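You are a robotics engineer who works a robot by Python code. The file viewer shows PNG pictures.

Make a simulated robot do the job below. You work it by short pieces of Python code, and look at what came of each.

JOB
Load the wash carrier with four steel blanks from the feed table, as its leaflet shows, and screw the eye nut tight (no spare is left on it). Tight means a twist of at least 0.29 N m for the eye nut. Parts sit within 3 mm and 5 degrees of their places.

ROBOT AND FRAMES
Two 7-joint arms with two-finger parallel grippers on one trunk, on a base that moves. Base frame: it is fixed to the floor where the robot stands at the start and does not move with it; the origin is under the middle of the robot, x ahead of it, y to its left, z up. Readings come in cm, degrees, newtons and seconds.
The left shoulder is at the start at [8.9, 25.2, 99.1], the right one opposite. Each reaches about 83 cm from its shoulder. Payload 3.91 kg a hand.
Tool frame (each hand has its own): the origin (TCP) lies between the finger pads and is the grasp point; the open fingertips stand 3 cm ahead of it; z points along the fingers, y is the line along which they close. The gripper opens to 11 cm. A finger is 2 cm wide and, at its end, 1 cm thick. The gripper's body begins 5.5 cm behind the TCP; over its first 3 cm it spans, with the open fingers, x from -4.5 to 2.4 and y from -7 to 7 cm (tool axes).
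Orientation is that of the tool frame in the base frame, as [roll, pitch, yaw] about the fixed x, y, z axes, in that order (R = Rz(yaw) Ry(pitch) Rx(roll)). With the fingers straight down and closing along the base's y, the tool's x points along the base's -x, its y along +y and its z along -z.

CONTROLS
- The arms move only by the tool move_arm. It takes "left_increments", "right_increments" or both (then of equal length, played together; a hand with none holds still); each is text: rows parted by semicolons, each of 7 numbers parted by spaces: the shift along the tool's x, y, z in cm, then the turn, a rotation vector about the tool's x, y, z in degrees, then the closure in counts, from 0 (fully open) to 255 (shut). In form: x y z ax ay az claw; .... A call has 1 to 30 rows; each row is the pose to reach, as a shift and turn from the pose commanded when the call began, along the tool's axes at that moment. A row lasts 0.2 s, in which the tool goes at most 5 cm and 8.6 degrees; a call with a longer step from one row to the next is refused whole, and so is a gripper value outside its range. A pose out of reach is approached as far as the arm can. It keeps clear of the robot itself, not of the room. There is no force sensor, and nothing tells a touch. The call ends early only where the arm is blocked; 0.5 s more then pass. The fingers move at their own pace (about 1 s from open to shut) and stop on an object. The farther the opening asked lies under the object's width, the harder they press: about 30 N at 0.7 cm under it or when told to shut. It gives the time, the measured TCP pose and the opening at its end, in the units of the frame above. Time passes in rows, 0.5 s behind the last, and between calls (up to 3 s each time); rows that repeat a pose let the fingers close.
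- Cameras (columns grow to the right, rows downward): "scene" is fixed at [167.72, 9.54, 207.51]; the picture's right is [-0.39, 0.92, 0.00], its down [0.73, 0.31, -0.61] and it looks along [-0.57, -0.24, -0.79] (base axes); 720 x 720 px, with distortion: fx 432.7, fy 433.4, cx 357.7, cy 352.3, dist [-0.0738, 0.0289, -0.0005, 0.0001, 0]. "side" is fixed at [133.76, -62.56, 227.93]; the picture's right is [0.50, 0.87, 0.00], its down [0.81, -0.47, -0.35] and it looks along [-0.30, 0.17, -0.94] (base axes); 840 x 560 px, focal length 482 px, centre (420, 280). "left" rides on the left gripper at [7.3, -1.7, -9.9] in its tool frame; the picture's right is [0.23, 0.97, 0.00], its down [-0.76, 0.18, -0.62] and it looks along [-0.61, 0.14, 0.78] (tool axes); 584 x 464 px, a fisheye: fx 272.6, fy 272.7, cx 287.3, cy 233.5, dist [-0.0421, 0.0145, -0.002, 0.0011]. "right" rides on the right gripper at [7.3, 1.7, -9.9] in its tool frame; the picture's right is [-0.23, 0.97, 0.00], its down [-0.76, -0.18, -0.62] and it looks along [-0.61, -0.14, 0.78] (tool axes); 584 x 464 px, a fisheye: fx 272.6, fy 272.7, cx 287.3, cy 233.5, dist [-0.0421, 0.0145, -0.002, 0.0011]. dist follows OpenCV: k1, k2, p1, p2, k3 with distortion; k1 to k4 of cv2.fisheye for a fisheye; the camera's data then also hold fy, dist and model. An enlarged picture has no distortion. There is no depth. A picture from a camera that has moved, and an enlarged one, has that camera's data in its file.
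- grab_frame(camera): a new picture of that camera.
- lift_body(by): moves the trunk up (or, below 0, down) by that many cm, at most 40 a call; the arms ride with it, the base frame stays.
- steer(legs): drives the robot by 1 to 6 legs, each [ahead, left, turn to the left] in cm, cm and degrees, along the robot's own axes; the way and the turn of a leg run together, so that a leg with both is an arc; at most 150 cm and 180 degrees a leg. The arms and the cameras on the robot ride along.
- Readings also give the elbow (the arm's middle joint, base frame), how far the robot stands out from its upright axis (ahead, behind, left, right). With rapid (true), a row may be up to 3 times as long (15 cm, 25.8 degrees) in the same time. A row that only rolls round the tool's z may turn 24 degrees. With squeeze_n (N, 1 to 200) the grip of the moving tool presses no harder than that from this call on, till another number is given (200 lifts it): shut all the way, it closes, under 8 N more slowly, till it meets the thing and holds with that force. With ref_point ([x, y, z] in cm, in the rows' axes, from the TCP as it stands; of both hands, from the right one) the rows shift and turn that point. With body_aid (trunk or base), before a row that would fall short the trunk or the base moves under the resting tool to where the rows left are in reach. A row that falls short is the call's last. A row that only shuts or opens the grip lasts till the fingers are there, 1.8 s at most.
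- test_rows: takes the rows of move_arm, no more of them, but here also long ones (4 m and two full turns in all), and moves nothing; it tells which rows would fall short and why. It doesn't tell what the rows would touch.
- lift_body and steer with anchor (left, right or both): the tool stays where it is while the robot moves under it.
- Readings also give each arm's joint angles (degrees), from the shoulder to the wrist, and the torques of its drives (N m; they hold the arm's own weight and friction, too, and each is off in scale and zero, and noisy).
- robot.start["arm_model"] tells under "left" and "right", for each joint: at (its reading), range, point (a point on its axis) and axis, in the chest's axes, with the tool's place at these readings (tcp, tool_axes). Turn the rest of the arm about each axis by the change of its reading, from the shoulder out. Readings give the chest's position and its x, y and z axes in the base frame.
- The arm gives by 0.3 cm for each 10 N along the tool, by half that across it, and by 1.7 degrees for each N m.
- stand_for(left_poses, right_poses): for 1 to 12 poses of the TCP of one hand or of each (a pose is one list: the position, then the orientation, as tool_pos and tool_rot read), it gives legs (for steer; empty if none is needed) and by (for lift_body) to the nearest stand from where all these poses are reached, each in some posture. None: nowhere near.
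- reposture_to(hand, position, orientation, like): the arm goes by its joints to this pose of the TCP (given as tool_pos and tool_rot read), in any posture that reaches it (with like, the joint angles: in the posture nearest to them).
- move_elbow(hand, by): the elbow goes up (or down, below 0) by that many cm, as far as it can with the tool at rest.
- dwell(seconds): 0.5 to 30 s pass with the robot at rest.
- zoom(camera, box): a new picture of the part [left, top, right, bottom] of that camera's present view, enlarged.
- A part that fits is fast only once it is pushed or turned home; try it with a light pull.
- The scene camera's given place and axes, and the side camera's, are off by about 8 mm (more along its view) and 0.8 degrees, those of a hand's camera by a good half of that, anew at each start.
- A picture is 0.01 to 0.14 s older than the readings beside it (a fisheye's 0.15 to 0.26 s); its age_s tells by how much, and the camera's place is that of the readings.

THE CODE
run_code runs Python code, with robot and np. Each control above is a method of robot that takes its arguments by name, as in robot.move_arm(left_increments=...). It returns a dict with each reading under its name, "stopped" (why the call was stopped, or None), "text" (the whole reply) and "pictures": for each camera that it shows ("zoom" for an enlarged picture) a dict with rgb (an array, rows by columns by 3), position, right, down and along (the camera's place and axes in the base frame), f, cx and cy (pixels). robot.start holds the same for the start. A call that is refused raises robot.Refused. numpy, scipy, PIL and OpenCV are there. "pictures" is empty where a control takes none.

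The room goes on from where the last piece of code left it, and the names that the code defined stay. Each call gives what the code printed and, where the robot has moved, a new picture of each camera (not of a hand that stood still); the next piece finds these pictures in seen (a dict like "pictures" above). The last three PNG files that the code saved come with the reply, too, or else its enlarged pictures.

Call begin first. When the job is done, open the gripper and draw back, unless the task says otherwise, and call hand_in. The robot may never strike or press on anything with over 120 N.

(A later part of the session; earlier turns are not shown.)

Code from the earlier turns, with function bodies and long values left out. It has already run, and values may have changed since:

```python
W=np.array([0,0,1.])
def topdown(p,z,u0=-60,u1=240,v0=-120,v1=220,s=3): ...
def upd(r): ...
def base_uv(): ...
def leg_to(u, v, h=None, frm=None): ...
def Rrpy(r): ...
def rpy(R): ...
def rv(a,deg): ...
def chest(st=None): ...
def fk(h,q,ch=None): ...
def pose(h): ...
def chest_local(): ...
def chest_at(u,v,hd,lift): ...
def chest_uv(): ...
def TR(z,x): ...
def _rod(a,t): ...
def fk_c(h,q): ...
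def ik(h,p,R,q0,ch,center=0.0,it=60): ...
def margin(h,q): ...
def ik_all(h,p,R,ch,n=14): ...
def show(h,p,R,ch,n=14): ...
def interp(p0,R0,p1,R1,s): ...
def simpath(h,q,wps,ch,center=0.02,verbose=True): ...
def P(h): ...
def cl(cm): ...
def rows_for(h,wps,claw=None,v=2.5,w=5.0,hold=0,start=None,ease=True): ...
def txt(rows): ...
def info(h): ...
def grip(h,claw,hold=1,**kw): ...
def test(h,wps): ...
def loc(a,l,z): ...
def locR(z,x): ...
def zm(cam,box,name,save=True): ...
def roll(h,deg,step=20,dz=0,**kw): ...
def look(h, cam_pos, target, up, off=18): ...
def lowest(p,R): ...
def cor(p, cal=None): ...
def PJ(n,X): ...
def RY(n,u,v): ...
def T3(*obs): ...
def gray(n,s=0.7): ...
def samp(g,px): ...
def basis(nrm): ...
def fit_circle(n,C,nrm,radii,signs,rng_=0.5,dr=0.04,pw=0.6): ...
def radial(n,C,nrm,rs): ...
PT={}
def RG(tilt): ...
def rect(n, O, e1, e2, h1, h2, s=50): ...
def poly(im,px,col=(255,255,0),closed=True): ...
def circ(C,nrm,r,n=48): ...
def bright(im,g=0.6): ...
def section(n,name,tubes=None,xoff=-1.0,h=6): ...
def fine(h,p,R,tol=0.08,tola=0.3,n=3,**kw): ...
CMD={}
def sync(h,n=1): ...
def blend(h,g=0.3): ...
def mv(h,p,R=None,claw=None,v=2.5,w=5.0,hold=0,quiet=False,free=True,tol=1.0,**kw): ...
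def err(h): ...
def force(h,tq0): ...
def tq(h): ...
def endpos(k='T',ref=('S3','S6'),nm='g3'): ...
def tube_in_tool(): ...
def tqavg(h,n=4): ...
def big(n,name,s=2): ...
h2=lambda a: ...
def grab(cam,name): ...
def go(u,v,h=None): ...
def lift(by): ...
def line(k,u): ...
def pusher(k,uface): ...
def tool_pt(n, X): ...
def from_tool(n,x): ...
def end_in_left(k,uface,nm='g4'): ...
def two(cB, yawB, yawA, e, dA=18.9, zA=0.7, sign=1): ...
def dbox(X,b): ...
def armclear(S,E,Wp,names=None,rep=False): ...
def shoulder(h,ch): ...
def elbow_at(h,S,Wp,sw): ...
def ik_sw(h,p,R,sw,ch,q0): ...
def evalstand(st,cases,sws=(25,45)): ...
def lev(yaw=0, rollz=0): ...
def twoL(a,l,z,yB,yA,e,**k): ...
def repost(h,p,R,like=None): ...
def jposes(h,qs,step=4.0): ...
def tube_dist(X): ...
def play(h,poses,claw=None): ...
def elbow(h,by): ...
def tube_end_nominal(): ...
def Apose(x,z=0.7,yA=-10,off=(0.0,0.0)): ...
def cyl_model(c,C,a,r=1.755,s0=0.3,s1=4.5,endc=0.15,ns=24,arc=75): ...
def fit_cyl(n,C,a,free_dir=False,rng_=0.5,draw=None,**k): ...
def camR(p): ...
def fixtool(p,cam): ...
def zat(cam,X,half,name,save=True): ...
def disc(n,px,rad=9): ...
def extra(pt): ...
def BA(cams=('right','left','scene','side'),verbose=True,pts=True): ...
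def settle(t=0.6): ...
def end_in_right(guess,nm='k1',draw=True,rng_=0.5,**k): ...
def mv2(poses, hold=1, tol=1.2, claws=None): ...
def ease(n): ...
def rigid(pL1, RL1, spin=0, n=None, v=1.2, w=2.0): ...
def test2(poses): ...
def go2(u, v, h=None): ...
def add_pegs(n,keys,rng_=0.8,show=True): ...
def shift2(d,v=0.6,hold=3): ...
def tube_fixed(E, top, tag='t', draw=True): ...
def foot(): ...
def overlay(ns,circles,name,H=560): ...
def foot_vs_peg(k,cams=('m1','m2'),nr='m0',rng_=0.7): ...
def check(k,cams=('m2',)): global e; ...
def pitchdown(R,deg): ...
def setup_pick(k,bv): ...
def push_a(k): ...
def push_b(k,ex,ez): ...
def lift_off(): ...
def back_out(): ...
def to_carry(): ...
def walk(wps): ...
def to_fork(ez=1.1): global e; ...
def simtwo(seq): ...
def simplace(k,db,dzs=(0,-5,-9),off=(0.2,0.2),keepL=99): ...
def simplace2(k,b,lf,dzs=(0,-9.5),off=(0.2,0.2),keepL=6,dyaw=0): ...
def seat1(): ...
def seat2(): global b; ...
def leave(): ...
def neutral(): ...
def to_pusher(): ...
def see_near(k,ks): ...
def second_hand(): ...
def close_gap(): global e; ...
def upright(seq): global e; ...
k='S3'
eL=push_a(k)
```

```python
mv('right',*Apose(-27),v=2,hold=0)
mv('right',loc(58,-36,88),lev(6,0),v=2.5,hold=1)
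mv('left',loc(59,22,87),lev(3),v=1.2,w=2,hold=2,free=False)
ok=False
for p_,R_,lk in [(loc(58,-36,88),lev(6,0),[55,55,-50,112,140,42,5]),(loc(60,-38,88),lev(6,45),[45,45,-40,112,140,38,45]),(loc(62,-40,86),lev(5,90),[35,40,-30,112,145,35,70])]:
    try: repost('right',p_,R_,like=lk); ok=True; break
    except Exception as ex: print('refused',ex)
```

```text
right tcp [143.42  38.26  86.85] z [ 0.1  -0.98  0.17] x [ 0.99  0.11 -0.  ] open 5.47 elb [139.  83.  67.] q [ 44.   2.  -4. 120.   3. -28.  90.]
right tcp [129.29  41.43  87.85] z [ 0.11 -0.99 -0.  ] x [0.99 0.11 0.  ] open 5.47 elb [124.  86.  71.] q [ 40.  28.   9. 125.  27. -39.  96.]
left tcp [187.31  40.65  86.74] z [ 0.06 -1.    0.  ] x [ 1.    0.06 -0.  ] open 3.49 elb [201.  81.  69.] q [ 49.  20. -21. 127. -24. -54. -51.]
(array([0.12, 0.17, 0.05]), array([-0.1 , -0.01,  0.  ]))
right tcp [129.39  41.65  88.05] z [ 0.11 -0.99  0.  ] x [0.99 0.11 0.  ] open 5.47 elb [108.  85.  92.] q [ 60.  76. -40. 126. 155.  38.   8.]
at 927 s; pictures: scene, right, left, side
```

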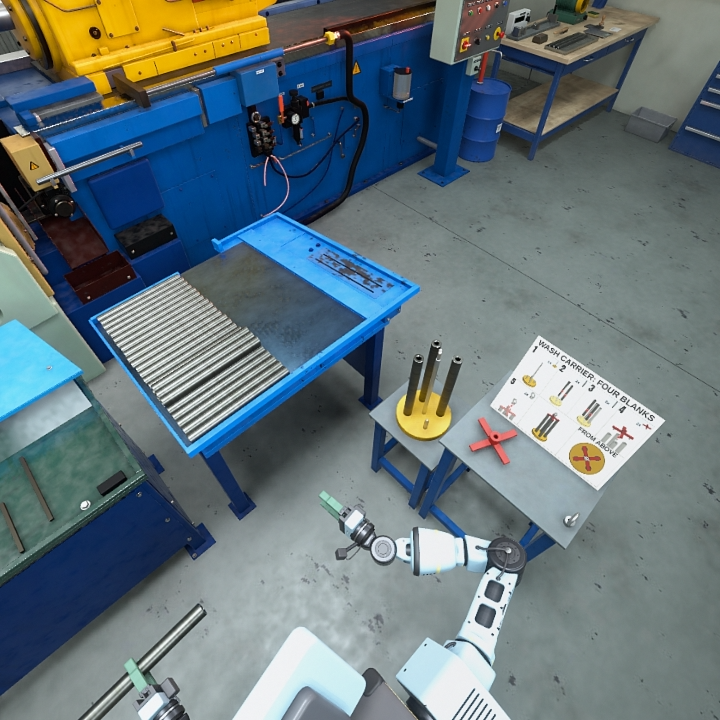

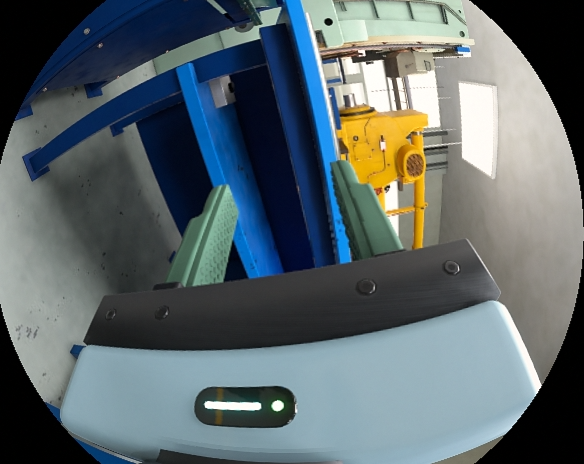

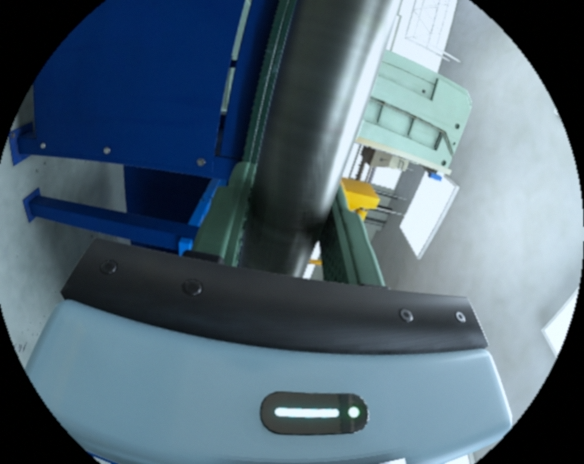

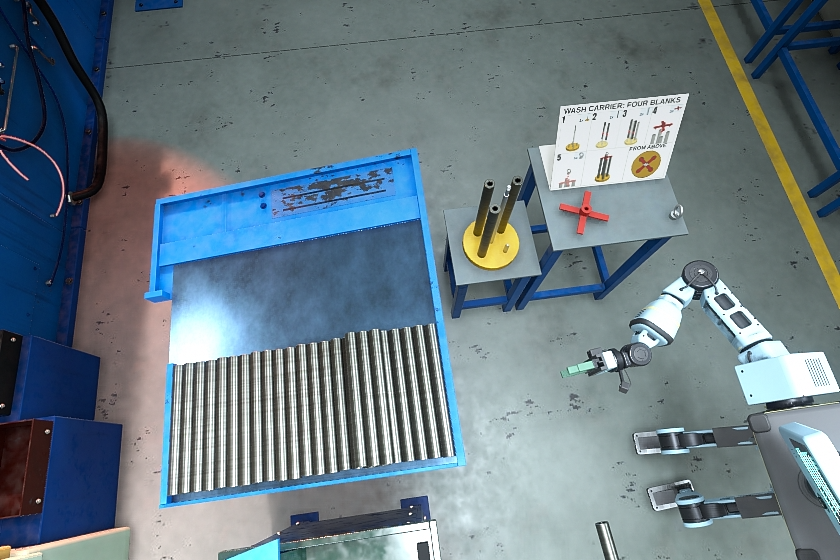

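```python
mv('left',loc(59,5,87),lev(6),v=1.2,w=2,hold=3,free=False)
mv('right',*Apose(-26),claw=cl(5.5),v=2,w=4,hold=2)
mv('right',*Apose(-21),v=1,hold=3)
e=end_in_right([2.8,0,0.7],rng_=0.5)
```

```text
left tcp [170.33  40.61  86.85] z [ 0.1  -0.99 -0.01] x [0.99 0.1  0.  ] open 3.49 elb [185.  78.  69.] q [ 55.  -5. -38. 113. -51. -61. -48.]
right tcp [144.05  38.39  86.8 ] z [ 0.11 -0.98  0.17] x [0.99 0.11 0.  ] open 5.47 elb [118.  76.  79.] q [ 67.  44. -48. 120. 140.  49.  -8.]
right tcp [149.25  38.91  86.88] z [ 0.11 -0.98  0.17] x [0.99 0.11 0.  ] open 5.47 elb [122.  74.  77.] q [ 68.  36. -52. 119. 139.  54. -13.]
end in right tool [ 2.84 -0.23  0.92] score 2.29 in left tool [-18.26   0.11   0.46]
at 935 s; pictures: scene, right, left, side, k1.png
```

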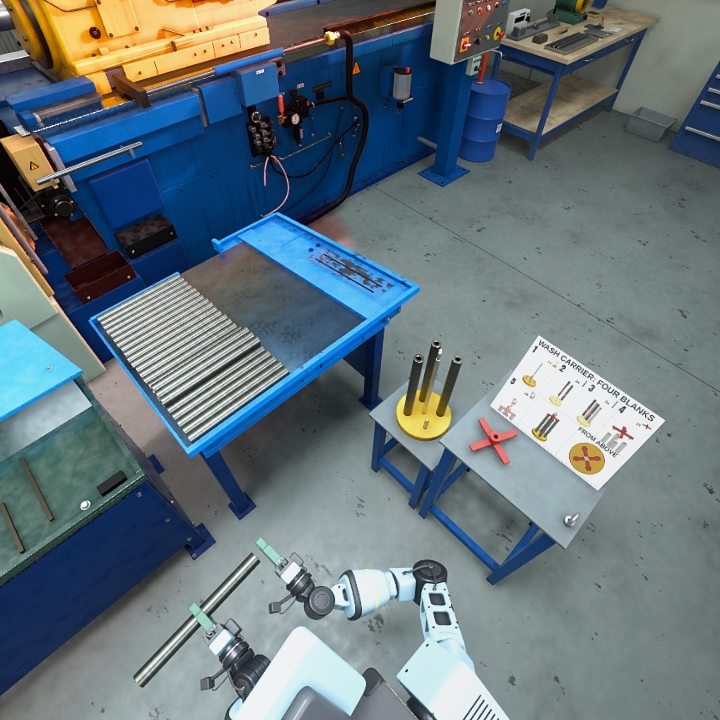

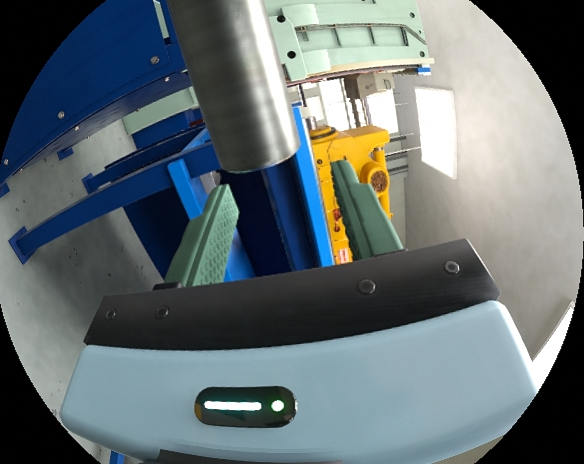

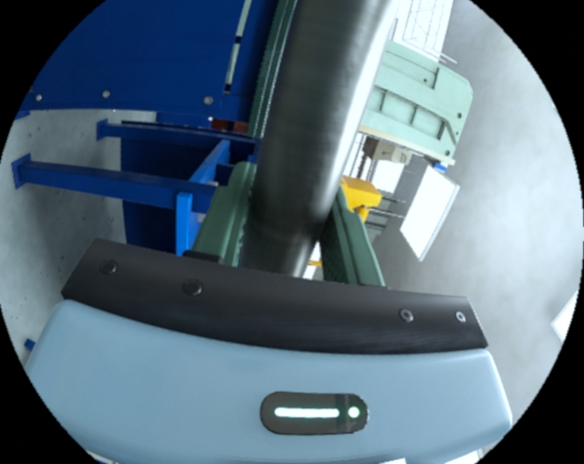

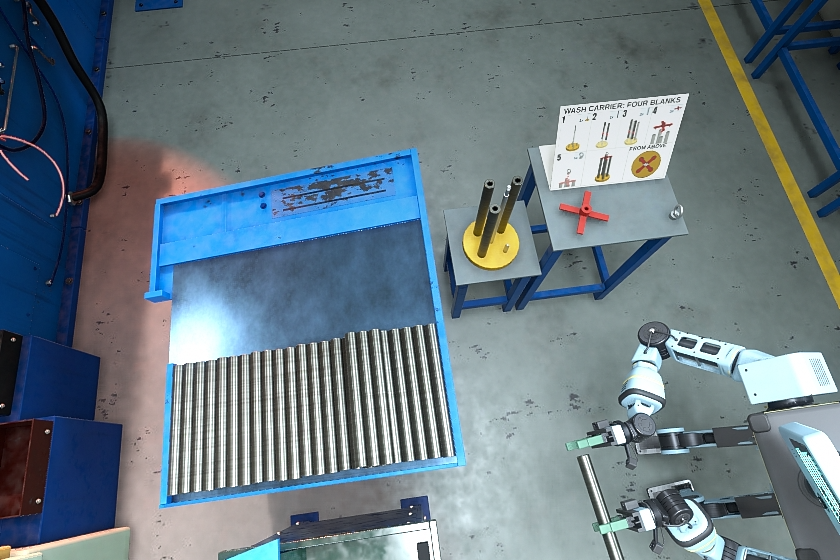

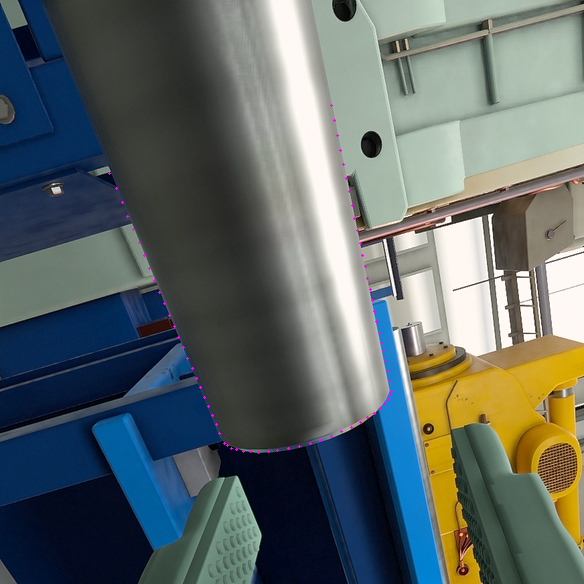

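```python
second_hand()
walk([(165,100,-157),(164,64,-157)])
to_fork(); close_gap()
seq=[(loc(60,3,87.5),lev(5,25),0),(loc(61,0,88),lev(2,55),0),(loc(62,-5,89),lev(-3,90),-2)]
simtwo(seq)
```

```text
right tcp [153.29  39.38  86.52] z [ 0.11 -0.98  0.17] x [0.99 0.11 0.  ] open 5.47 elb [125.  72.  76.] q [ 70.  30. -55. 118. 137.  58. -15.]
right opening 3.53
base uv [ 164.6   99.9 -156.9]
3.49 3.47
base uv [ 164.1   64.  -156.6]
3.49 3.47
right opening 4.79
right tcp [102.53  54.17  86.56] z [-0.86 -0.49  0.17] x [ 0.49 -0.87 -0.  ] open 4.79 elb [124.  93.  77.] q [ 68.  36. -52. 119. 138.  54. -12.]
right opening 1.2
end in right tool [ 2.71 -0.11  0.87] score 2.06 in left tool [-18.18  -0.07   0.16]
right tcp [103.33  53.    86.43] z [-0.86 -0.48  0.17] x [ 0.49 -0.87 -0.  ] open 1.2 elb [124.  92.  76.] q [ 68.  34. -53. 119. 138.  56. -14.]
end in right tool [ 1.31 -0.09  1.25] score 1.90 in left tool [-18.18  -0.07   0.4 ]
right tcp [103.48  52.73  86.42] z [-0.86 -0.48  0.17] x [ 0.49 -0.87  0.  ] open 1.2 elb [124.  92.  76.] q [ 69.  33. -53. 119. 138.  56. -14.]
[('left', array([ 63.,  -1., -46., 109., -49., -68., -66.]), 18), ('right', array([ 57.,  25., -47., 109., 122.,  50.,  16.]), 25)]
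[('left', array([ 73.,   2., -54., 105., -43., -73., -88.]), 22), ('right', array([ 51.,  11., -45.,  96., 108.,  52.,  49.]), 34)]
[('left', array([  85.,    2.,  -65.,   99.,  -35.,  -76., -114.]), 25), ('right', array([ 53.,  -5., -43.,  82., 102.,  59.,  81.]), 18)]
at 952 s; pictures: scene, right, left, side, k1.png
```

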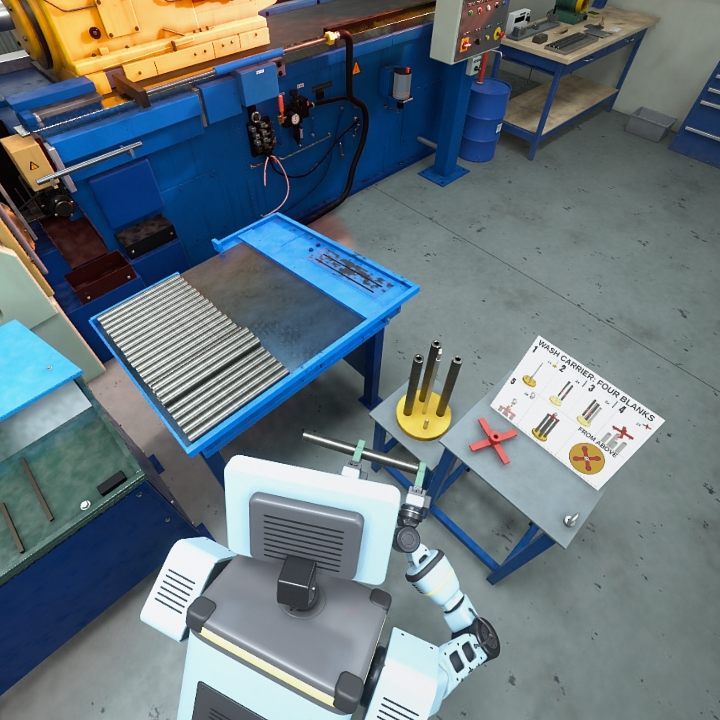

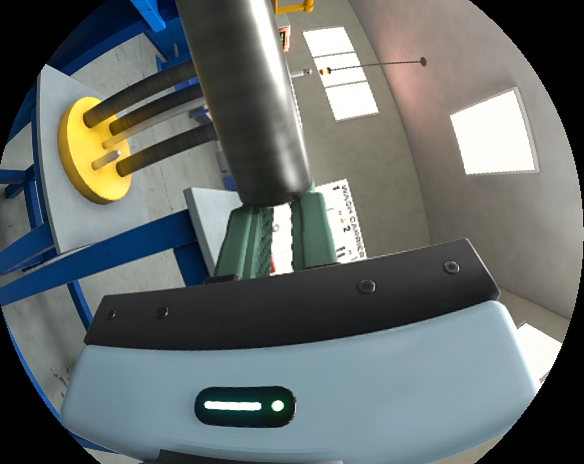

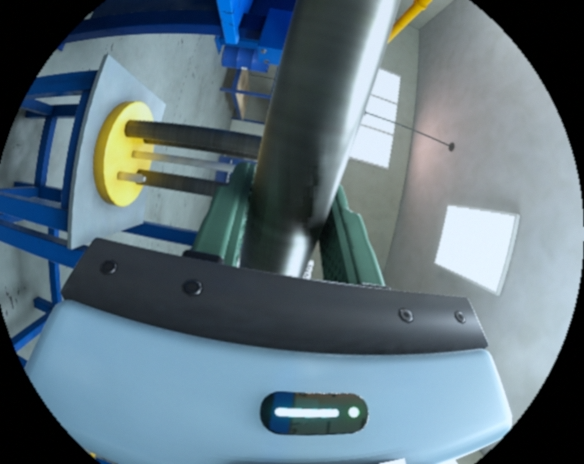

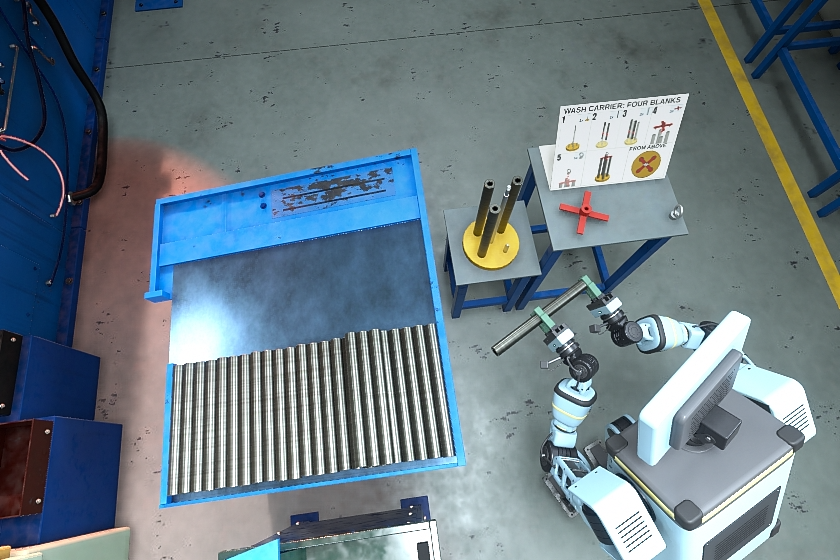

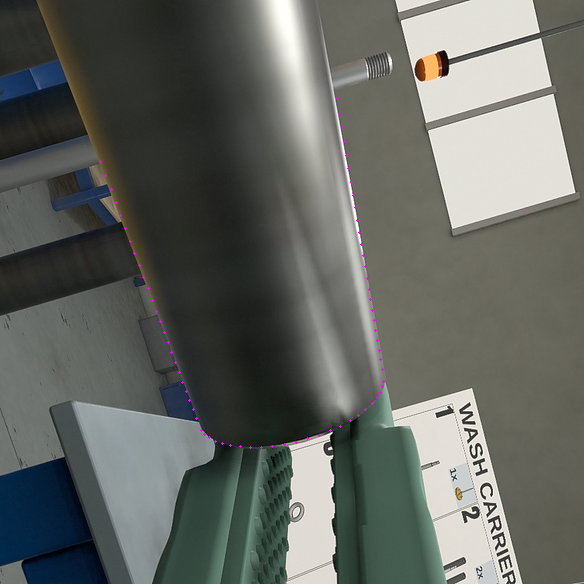

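```python
upright(seq)
for b_ in[(141.5,57,-157),(141,55,-157),(142,55,-157)]:
    print(b_); simplace2('pC',b_,0.5,off=(-0.2,0))
zat('left',np.array([76,59.5,81.]),11,'sp2'); zat('left',np.array([80.5,90,81.]),7,'nut2')
```

```text
every row is in reach
errL [ 0.02 -0.25 -0.23] [ 0.04 -0.08 -0.06] errR [-0.08  0.15 -0.18] [-0.19 -0.07 -0.04] open 3.49 1.2
left tcp [110.22  37.18  87.27] z [-0.88 -0.47 -0.  ] x [ 0.43 -0.8   0.42] open 3.49 elb [150.  35.  71.] q [ 61.  -3. -43. 109. -50. -66. -68.]
right tcp [102.73  52.83  78.79] z [-0.9  -0.4   0.17] x [ 0.43 -0.8   0.42] open 1.2 elb [129.  90.  72.] q [ 58.  26. -48. 108. 122.  51.  17.]
end in right tool [ 0.92 -0.06  1.27] score 2.16 in left tool [-18.36  -0.2    0.44]
every row is in reach
errL [-0.09 -0.13 -0.05] [-0.46  0.03 -0.03] errR [-0.06  0.43 -0.5 ] [-0.   -0.23 -0.36] open 3.49 1.21
left tcp [108.    39.66  87.95] z [-0.9  -0.43  0.  ] x [ 0.25 -0.51  0.82] open 3.49 elb [147.  32.  73.] q [ 69.  -0. -50. 105. -45. -69. -92.]
right tcp [104.25  49.92  71.65] z [-0.95 -0.28  0.1 ] x [ 0.24 -0.52  0.82] open 1.21 elb [134.  84.  69.] q [ 52.  13. -46.  96. 109.  53.  50.]
end in right tool [ 0.82 -0.07  1.37] score 2.15 in left tool [-18.78  -0.13   0.3 ]
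every row is in reach
errL [-0.24 -0.1   0.35] [-0.43  0.25 -0.1 ] errR [ 0.08  0.17 -0.55] [-0.22 -0.16 -0.03] open 3.49 1.24
left tcp [104.95  43.88  89.35] z [-0.94 -0.35  0.01] x [0.   0.01 1.  ] open 3.49 elb [143.  30.  77.] q [  80.   -0.  -59.   98.  -38.  -72. -120.]
right tcp [106.18  43.83  69.51] z [-0.99 -0.14  0.  ] x [0. 0. 1.] open 1.24 elb [137.  75.  69.] q [ 53.  -4. -44.  82. 103.  60.  82.]
end in right tool [ 0.83 -0.07  1.34] score 2.24 in left tool [-19.01  -0.15   0.05]
foot [104.87  43.57  70.34] (np.float64(164.0752411508629), np.float64(64.01646461095918), -156.60000000000002)
(141.5, 57, -157)
   0  l q[  86.   -4.  -58.   85.  -37.  -66. -115.] m19 e0.0 elb[117.  24.  79.] {}| r q[ 60.  -4. -41.  74. 105.  56.  85.] m18 e0.0 elb[111.  67.  70.] {'t2': 5.3}|
   -9.5  l q[  83.   -3.  -62.   81.  -43.  -63. -106.] m19 e0.0 elb[118.  24.  78.] {'t2': 3.0}| r q[ 63.  -7. -46.  50.  95.  57. 109.] m16 e0.0 elb[110.  65.  71.] {'t2': 5.3, 'stand': 2.1}|
(141, 55, -157)
   0  l q[  86.   -6.  -59.   85.  -38.  -68. -115.] m17 e0.0 elb[116.  24.  79.] {}| r q[ 57.  -2. -41.  79. 106.  56.  83.] m19 e0.0 elb[111.  67.  69.] {'t2': 5.3}|
   -9.5  l q[  82.   -5.  -63.   80.  -44.  -65. -106.] m17 e0.0 elb[118.  23.  78.] {'t2': 3.0}| r q[ 59.  -3. -46.  57.  95.  57. 107.] m19 e0.0 elb[111.  65.  70.] {'t2': 5.3, 'stand': 2.1}|
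(142, 55, -157)
   0  l q[  87.   -7.  -59.   82.  -38.  -67. -114.] m16 e0.0 elb[117.  24.  80.] {}| r q[ 58.  -2. -40.  77. 107.  55.  84.] m19 e0.0 elb[112.  66.  70.] {'t2': 5.3}|
   -9.5  l q[  83.   -6.  -63.   77.  -44.  -64. -105.] m16 e0.0 elb[118.  24.  78.] {'t2': 3.0}| r q[ 61.  -4. -45.  55.  95.  56. 108.] m19 e0.0 elb[111.  65.  70.] {'t2': 5.3, 'stand': 2.1}|
at 964 s; pictures: scene, right, left, side, k1.png, sp2.png, nut2.png
```

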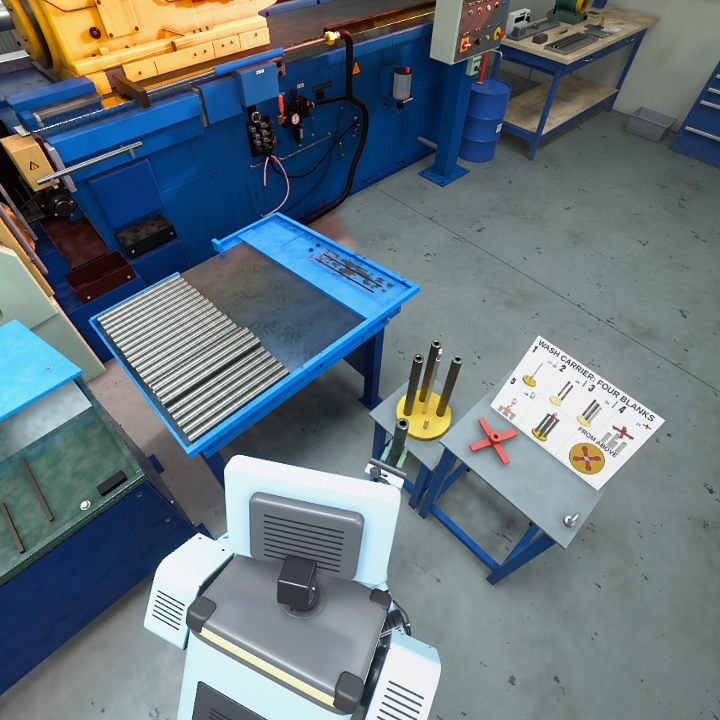

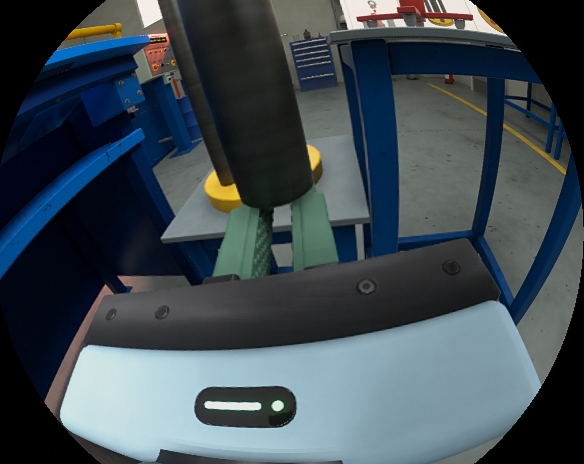

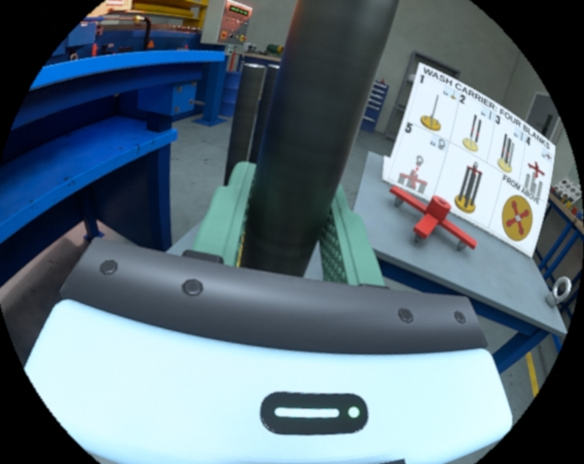

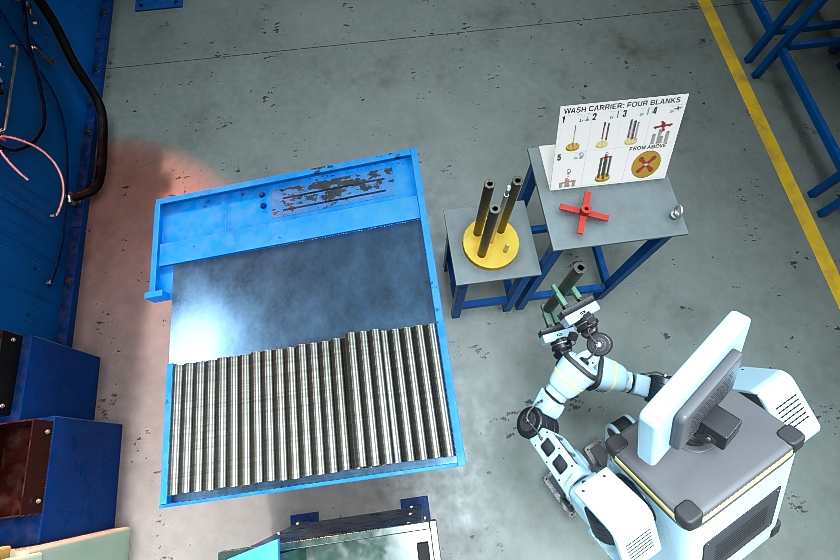

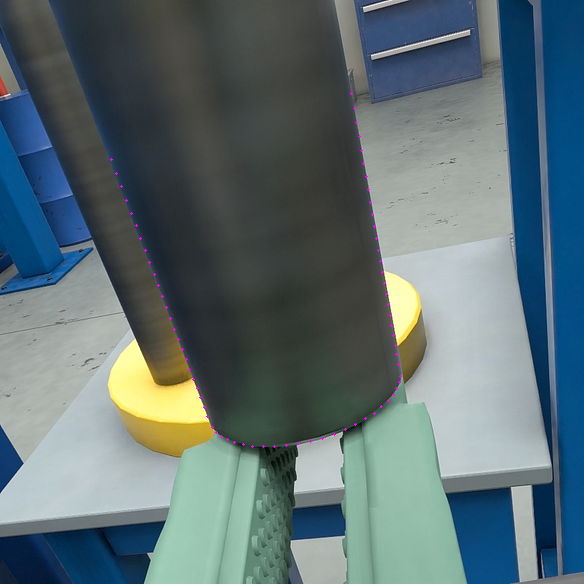

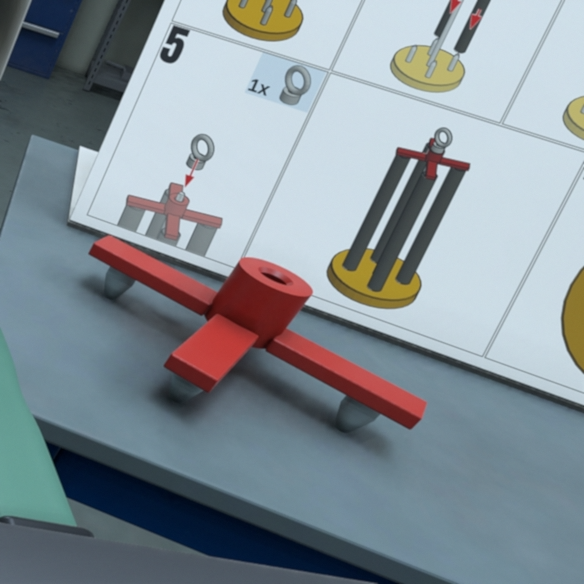

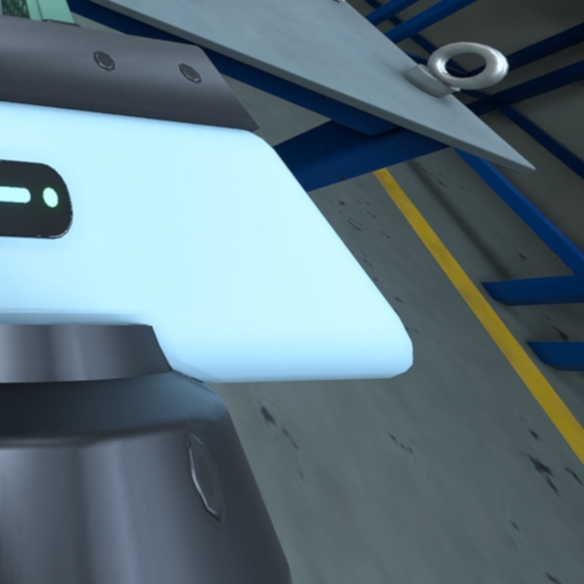

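```python
pL,RL=CMD['left']; ps=rigid(pL,rv(W,-6)@RL,0); assert test2(ps); mv2(ps,hold=2)
walk([(152,56,-156.6),(141.5,56,-156.6)])
print('foot',foot()); info('left'); info('right')
grip('right',cl(2.3),hold=3)
e=end_in_right(e,rng_=0.25)
k='pC'
d=PT[k]+[-0.2,0.0,3.0]-foot(); print(d)
shift2([d[0],d[1],0],v=0.8,hold=1); shift2([0,0,d[2]],v=0.8,hold=3); info('left'); info('right')
check(k,cams=('m2',))
```

```text
every row is in reach
errL [-0.2  -0.08  0.33] [-0.8   0.41  0.  ] errR [ 0.05  0.04 -0.53] [-0.45 -0.22 -0.23] open 3.49 1.25
base uv [ 152.7   56.2 -156.8]
3.49 1.24
base uv [ 140.9   56.3 -156.4]
3.49 1.24
foot [81.61 35.4  70.41]
left tcp [81.99 35.82 89.29] z [-0.97 -0.25  0.01] x [0.01 0.01 1.  ] open 3.49 elb [121.  20.  77.] q [  81.    3.  -59.  101.  -33.  -67. -120.]
right tcp [82.94 35.51 69.58] z [-1.   -0.03  0.  ] x [0.   0.01 1.  ] open 1.24 elb [114.  64.  69.] q [ 55.  -8. -44.  77. 100.  66.  84.]
right opening 2.3
end in right tool [0.91 0.21 1.21] score 2.04 in left tool [-18.67  -0.08   0.08]
[-5.08  0.56 -3.87]
errL [-0.19 -0.02  0.34] [ 0.65  0.28 -0.2 ] errR [ 0.11  0.   -0.5 ] [-0.4   0.02  0.2 ] open 3.49 2.3
errL [-0.17 -0.04  0.34] [ 0.6   0.18 -0.  ] errR [ 0.04  0.26 -0.55] [-0.3   0.07 -0.  ] open 3.49 2.3
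left tcp [76.93 36.42 85.43] z [-0.97 -0.25  0.01] x [0.01 0.   1.  ] open 3.49 elb [119.  22.  78.] q [  82.   -1.  -60.   86.  -38.  -58. -112.]
right tcp [77.86 36.29 65.69] z [-1.   -0.03  0.  ] x [0.   0.01 1.  ] open 2.3 elb [111.  64.  71.] q [ 61.  -7. -42.  63.  99.  62.  95.]
end in right tool [0.96 0.27 1.12] score 2.23 in left tool [-18.78   0.13  -0.03]
foot - peg tip [0.2  0.09 2.89] [0.04, 0.04]  (by the readings [-0.12  0.24  3.  ] )
at 975 s; pictures: scene, right, left, side, k1.png, m.png
```

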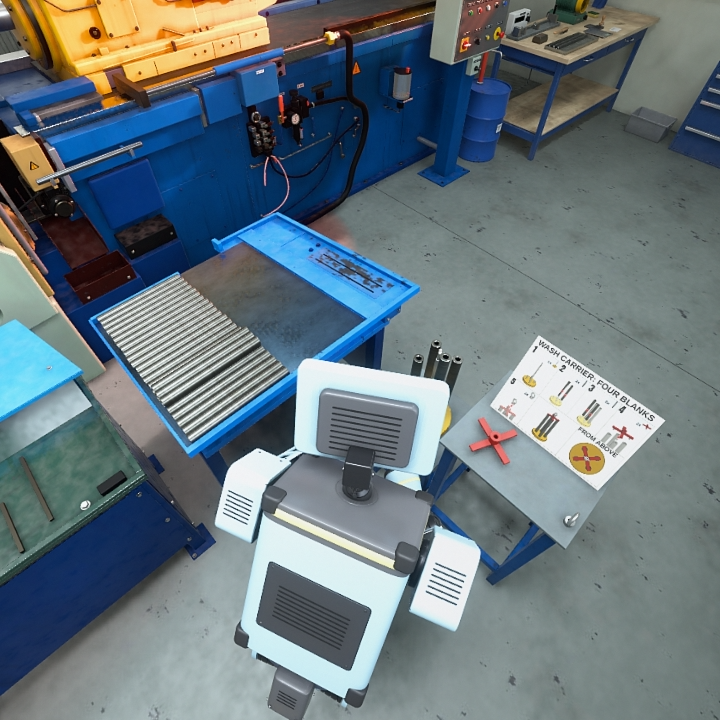

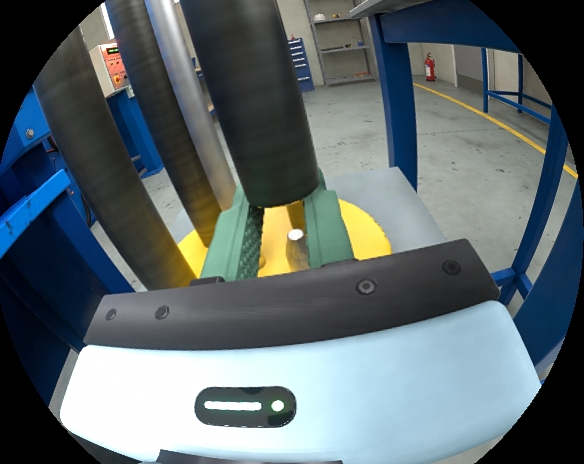

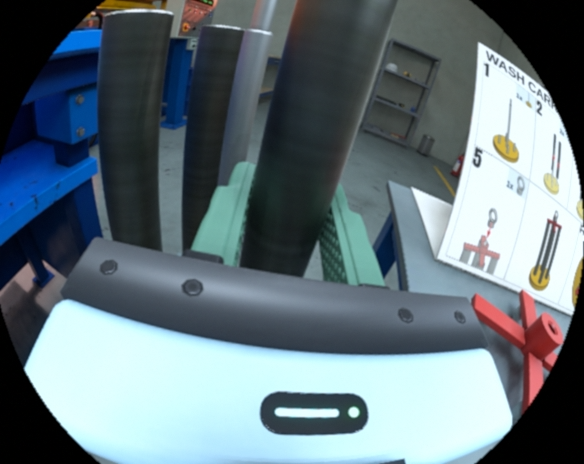

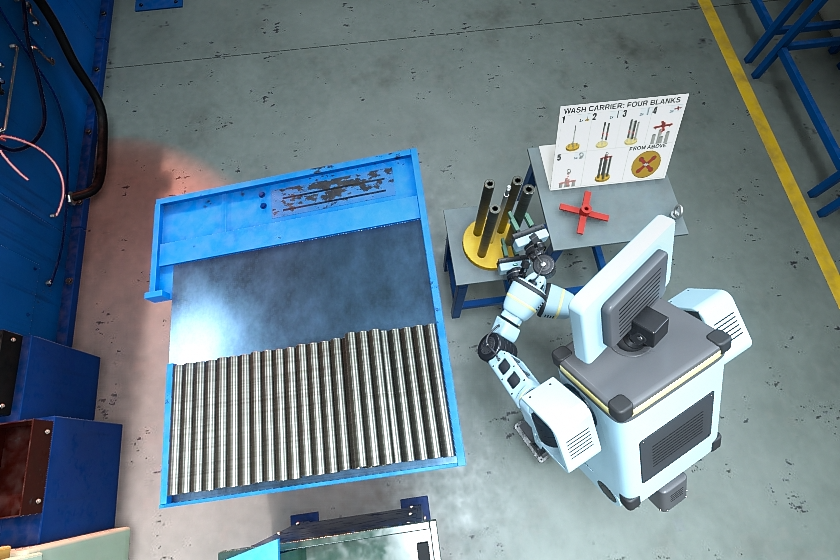

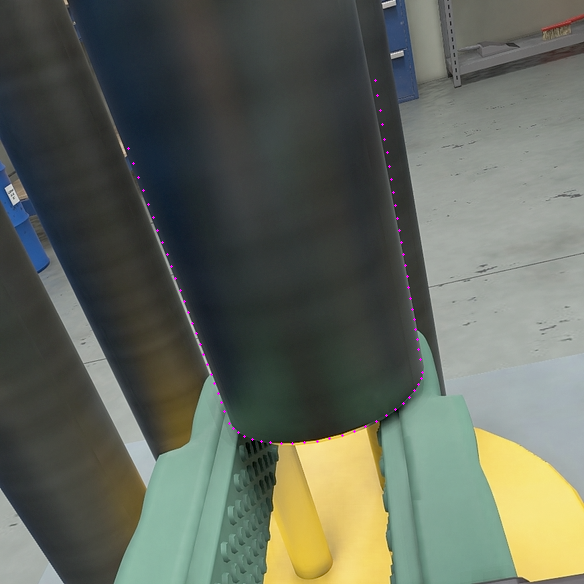

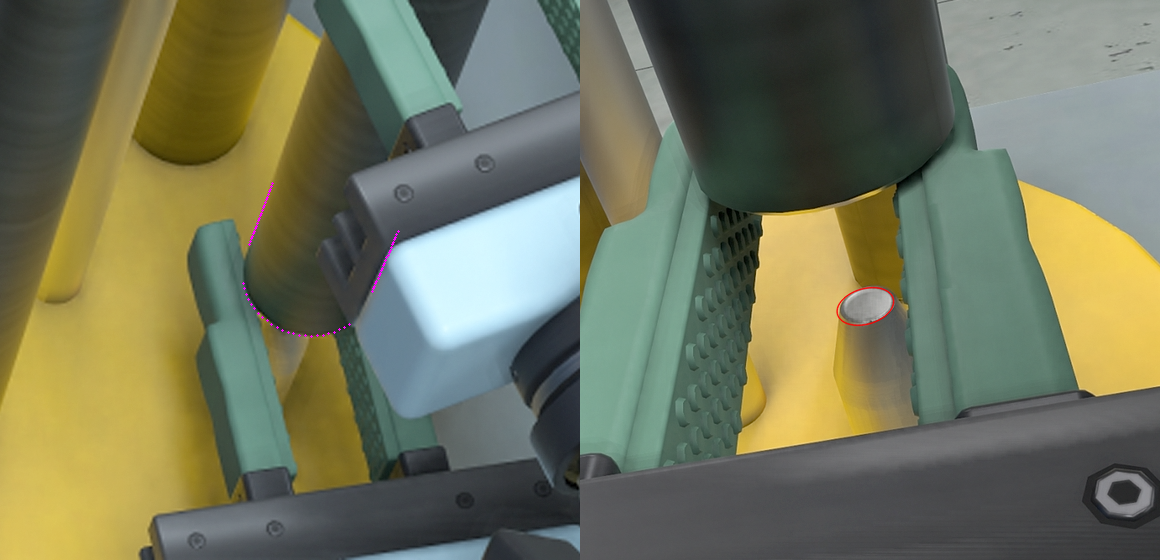

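```python
shift2([-0.2,0.02,-1.55],v=0.4,hold=3); r=check(k,cams=('m2',))
```

```text
errL [-0.2   0.    0.23] [ 0.53  0.06 -0.1 ] errR [ 0.12  0.17 -0.57] [-0.3   0.03  0.1 ] open 3.49 2.3
end in right tool [0.75 0.22 1.42] score 2.40 in left tool [-18.9    0.02   0.24]
foot - peg tip [-0.01  0.17  1.32] [0.05, 0.05]  (by the readings [-0.55  0.1   1.22] )
at 977 s; pictures: scene, right, left, side, m.png
```

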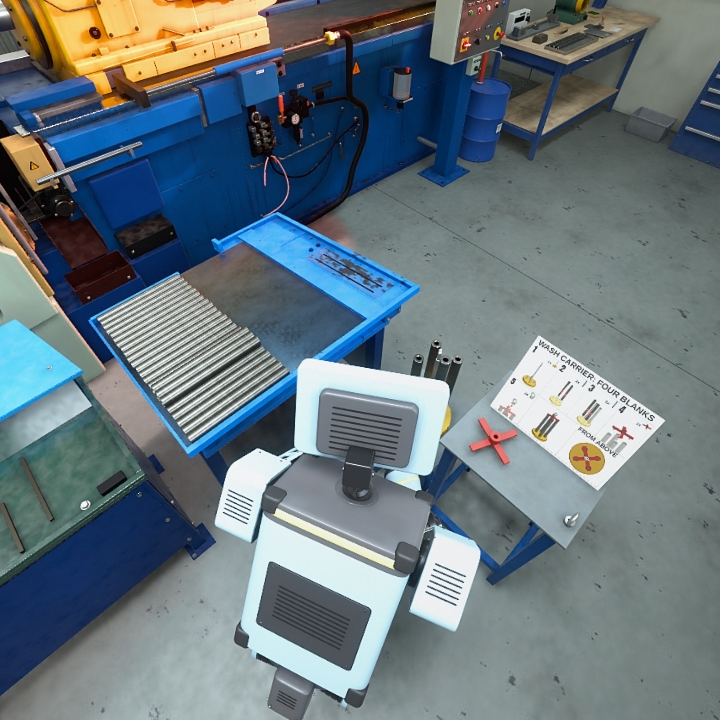

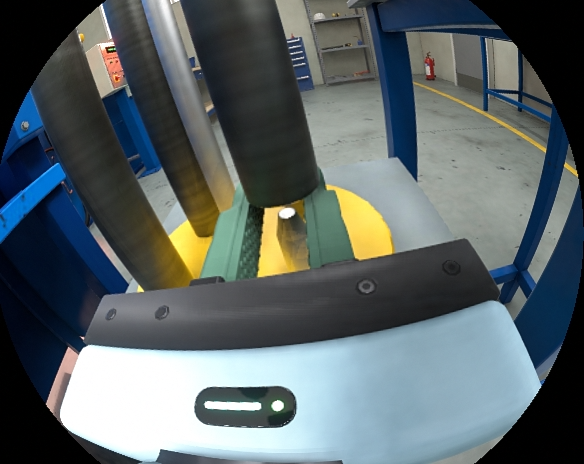

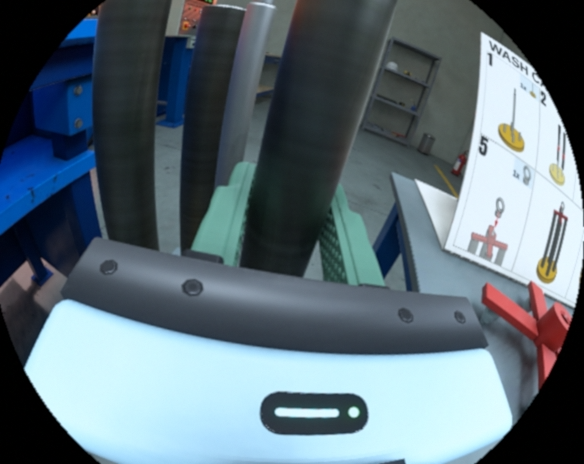

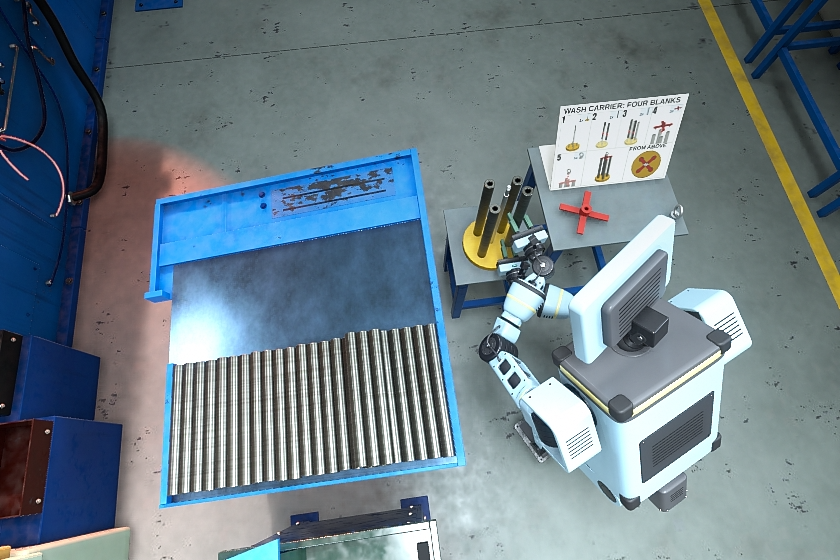

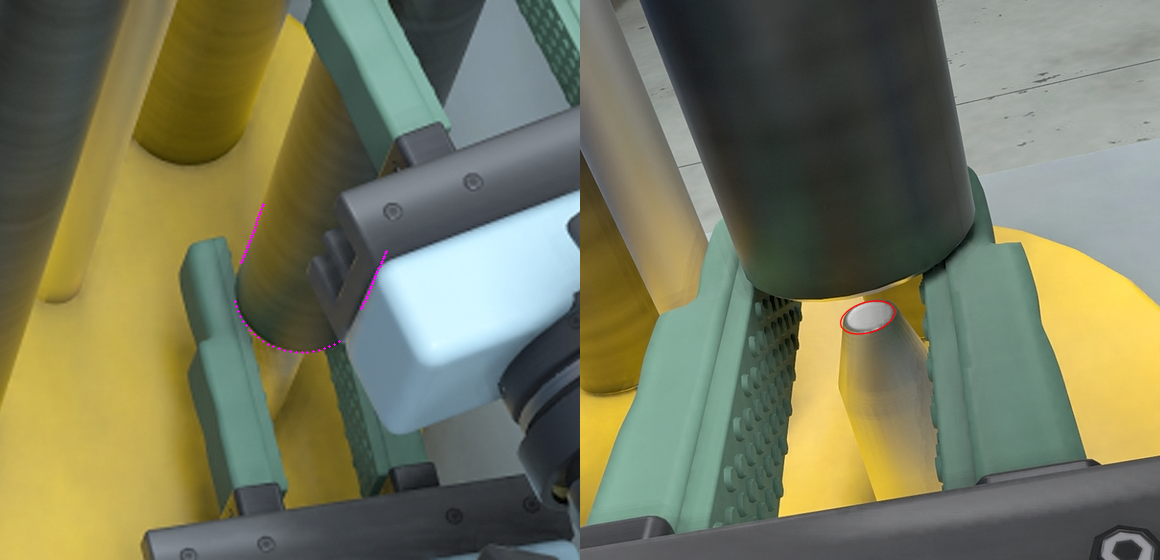

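```python
shift2([0,-0.05,-2.35],v=0.3,hold=3); info('left'); info('right')
e=end_in_right(e,rng_=0.3); print(foot()-PT[k])
zat('side',PT[k]+[0,0,-2],9,'a1')
```

```text
errL [-0.11  0.08  0.46] [ 0.71  0.28 -0.  ] errR [ 0.16  0.12 -0.56] [-0.19  0.09  0.1 ] open 3.49 2.3
left tcp [76.8  36.52 81.65] z [-0.97 -0.25  0.01] x [ 0.01 -0.    1.  ] open 3.49 elb [120.  23.  77.] q [  80.   -1.  -61.   81.  -43.  -55. -106.]
right tcp [77.78 36.11 61.78] z [-1.   -0.03  0.  ] x [0.   0.01 1.  ] open 2.3 elb [111.  63.  72.] q [ 62.  -8. -43.  52.  95.  62. 105.]
end in right tool [0.97 0.24 1.15] score 2.36 in left tool [-18.9   -0.2   -0.01]
[-0.24  0.04 -0.9 ]
at 979 s; pictures: scene, right, left, side, k1.png, a1.png
```

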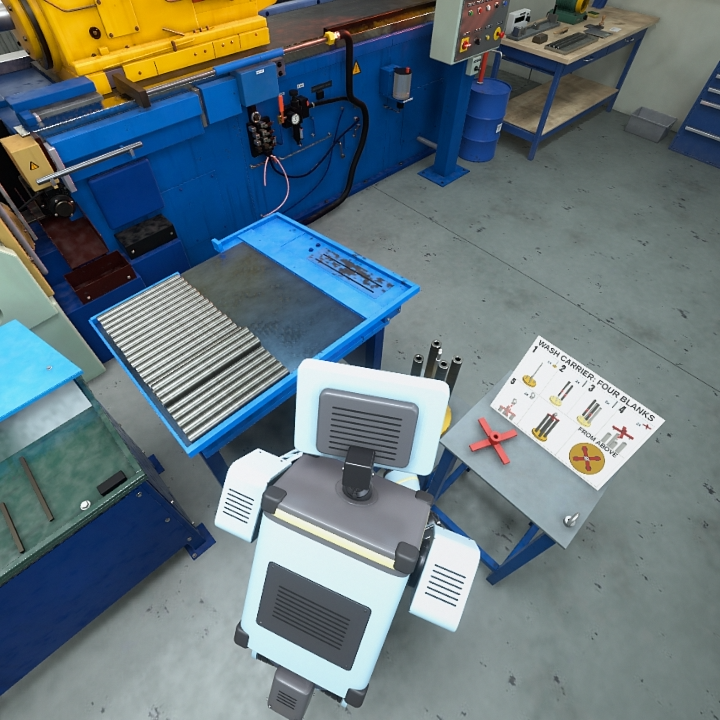

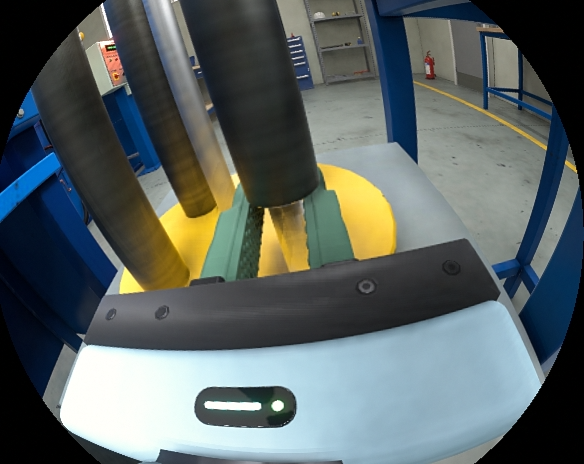

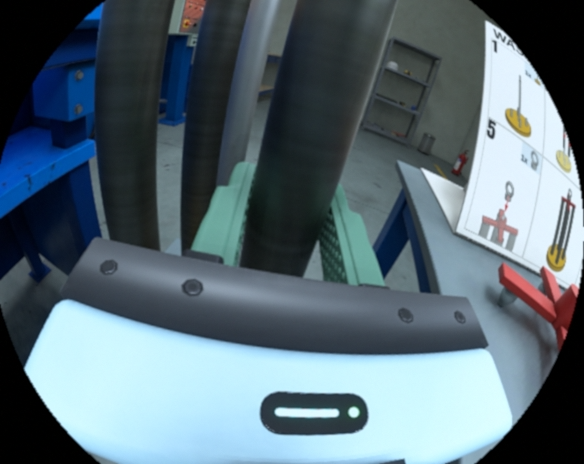

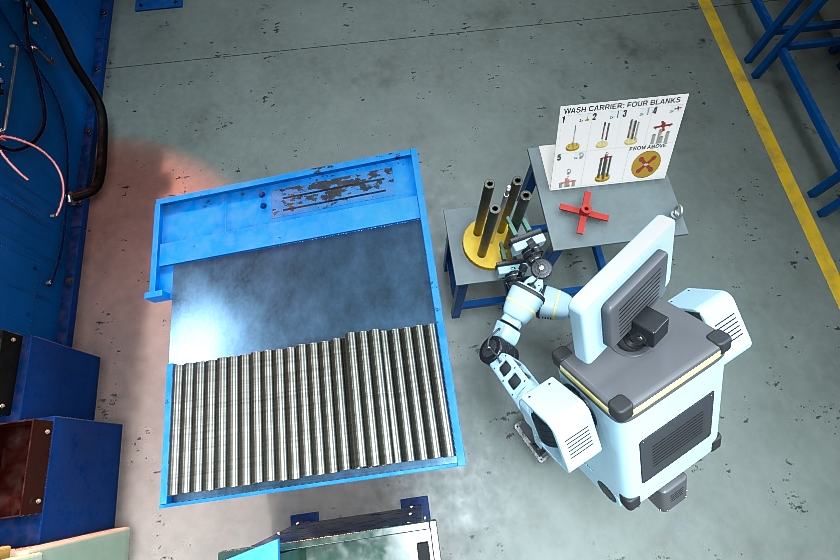

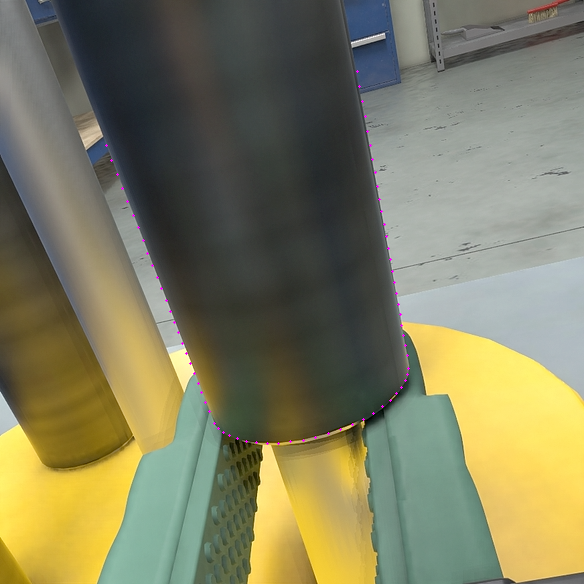

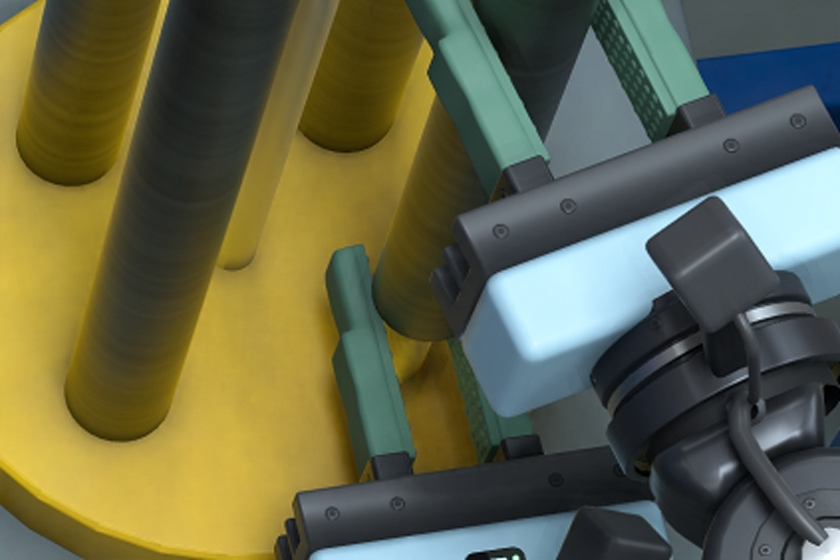

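```python
seat1()
zat('right',PT[k]+[0,0,-3],7,'a2')
assert P('right')[0][2]<60.3
seat2()
zat('side',PT[k]+[0,0,-3],9,'a1'); zat('right',PT[k]+[0,0,-3],7,'a3')
```

```text
every row is in reach
errL [-0.02 -0.05 -0.18] [ 0.79 -0.24  0.3 ] errR [ 0.12  0.1  -0.31] [-0.    0.28 -0.06] open 3.5 2.26
left tcp [76.89 36.38 80.51] z [-0.97 -0.25  0.  ] x [ 0. -0.  1.] open 3.5 elb [120.  23.  76.] q [  79.   -1.  -62.   80.  -44.  -55. -105.]
right tcp [77.92 36.11 60.  ] z [-0.98 -0.03 -0.2 ] x [-0.2   0.    0.98] open 2.26 elb [111.  63.  71.] q [ 60.  -9. -38.  57. 107.  58.  92.]
tip low edge [75.19 36.02 58.41] block [84.22 36.27 56.71]
left opening 4.04
right tcp [82.45 36.18 60.34] z [-0.98 -0.03 -0.2 ] x [-0.2  -0.01  0.98] open 2.26 elb [115.  64.  69.] q [ 54. -10. -40.  66. 105.  62.  89.]
at 988 s; pictures: scene, right, left, side, a2.png, a1.png, a3.png
```

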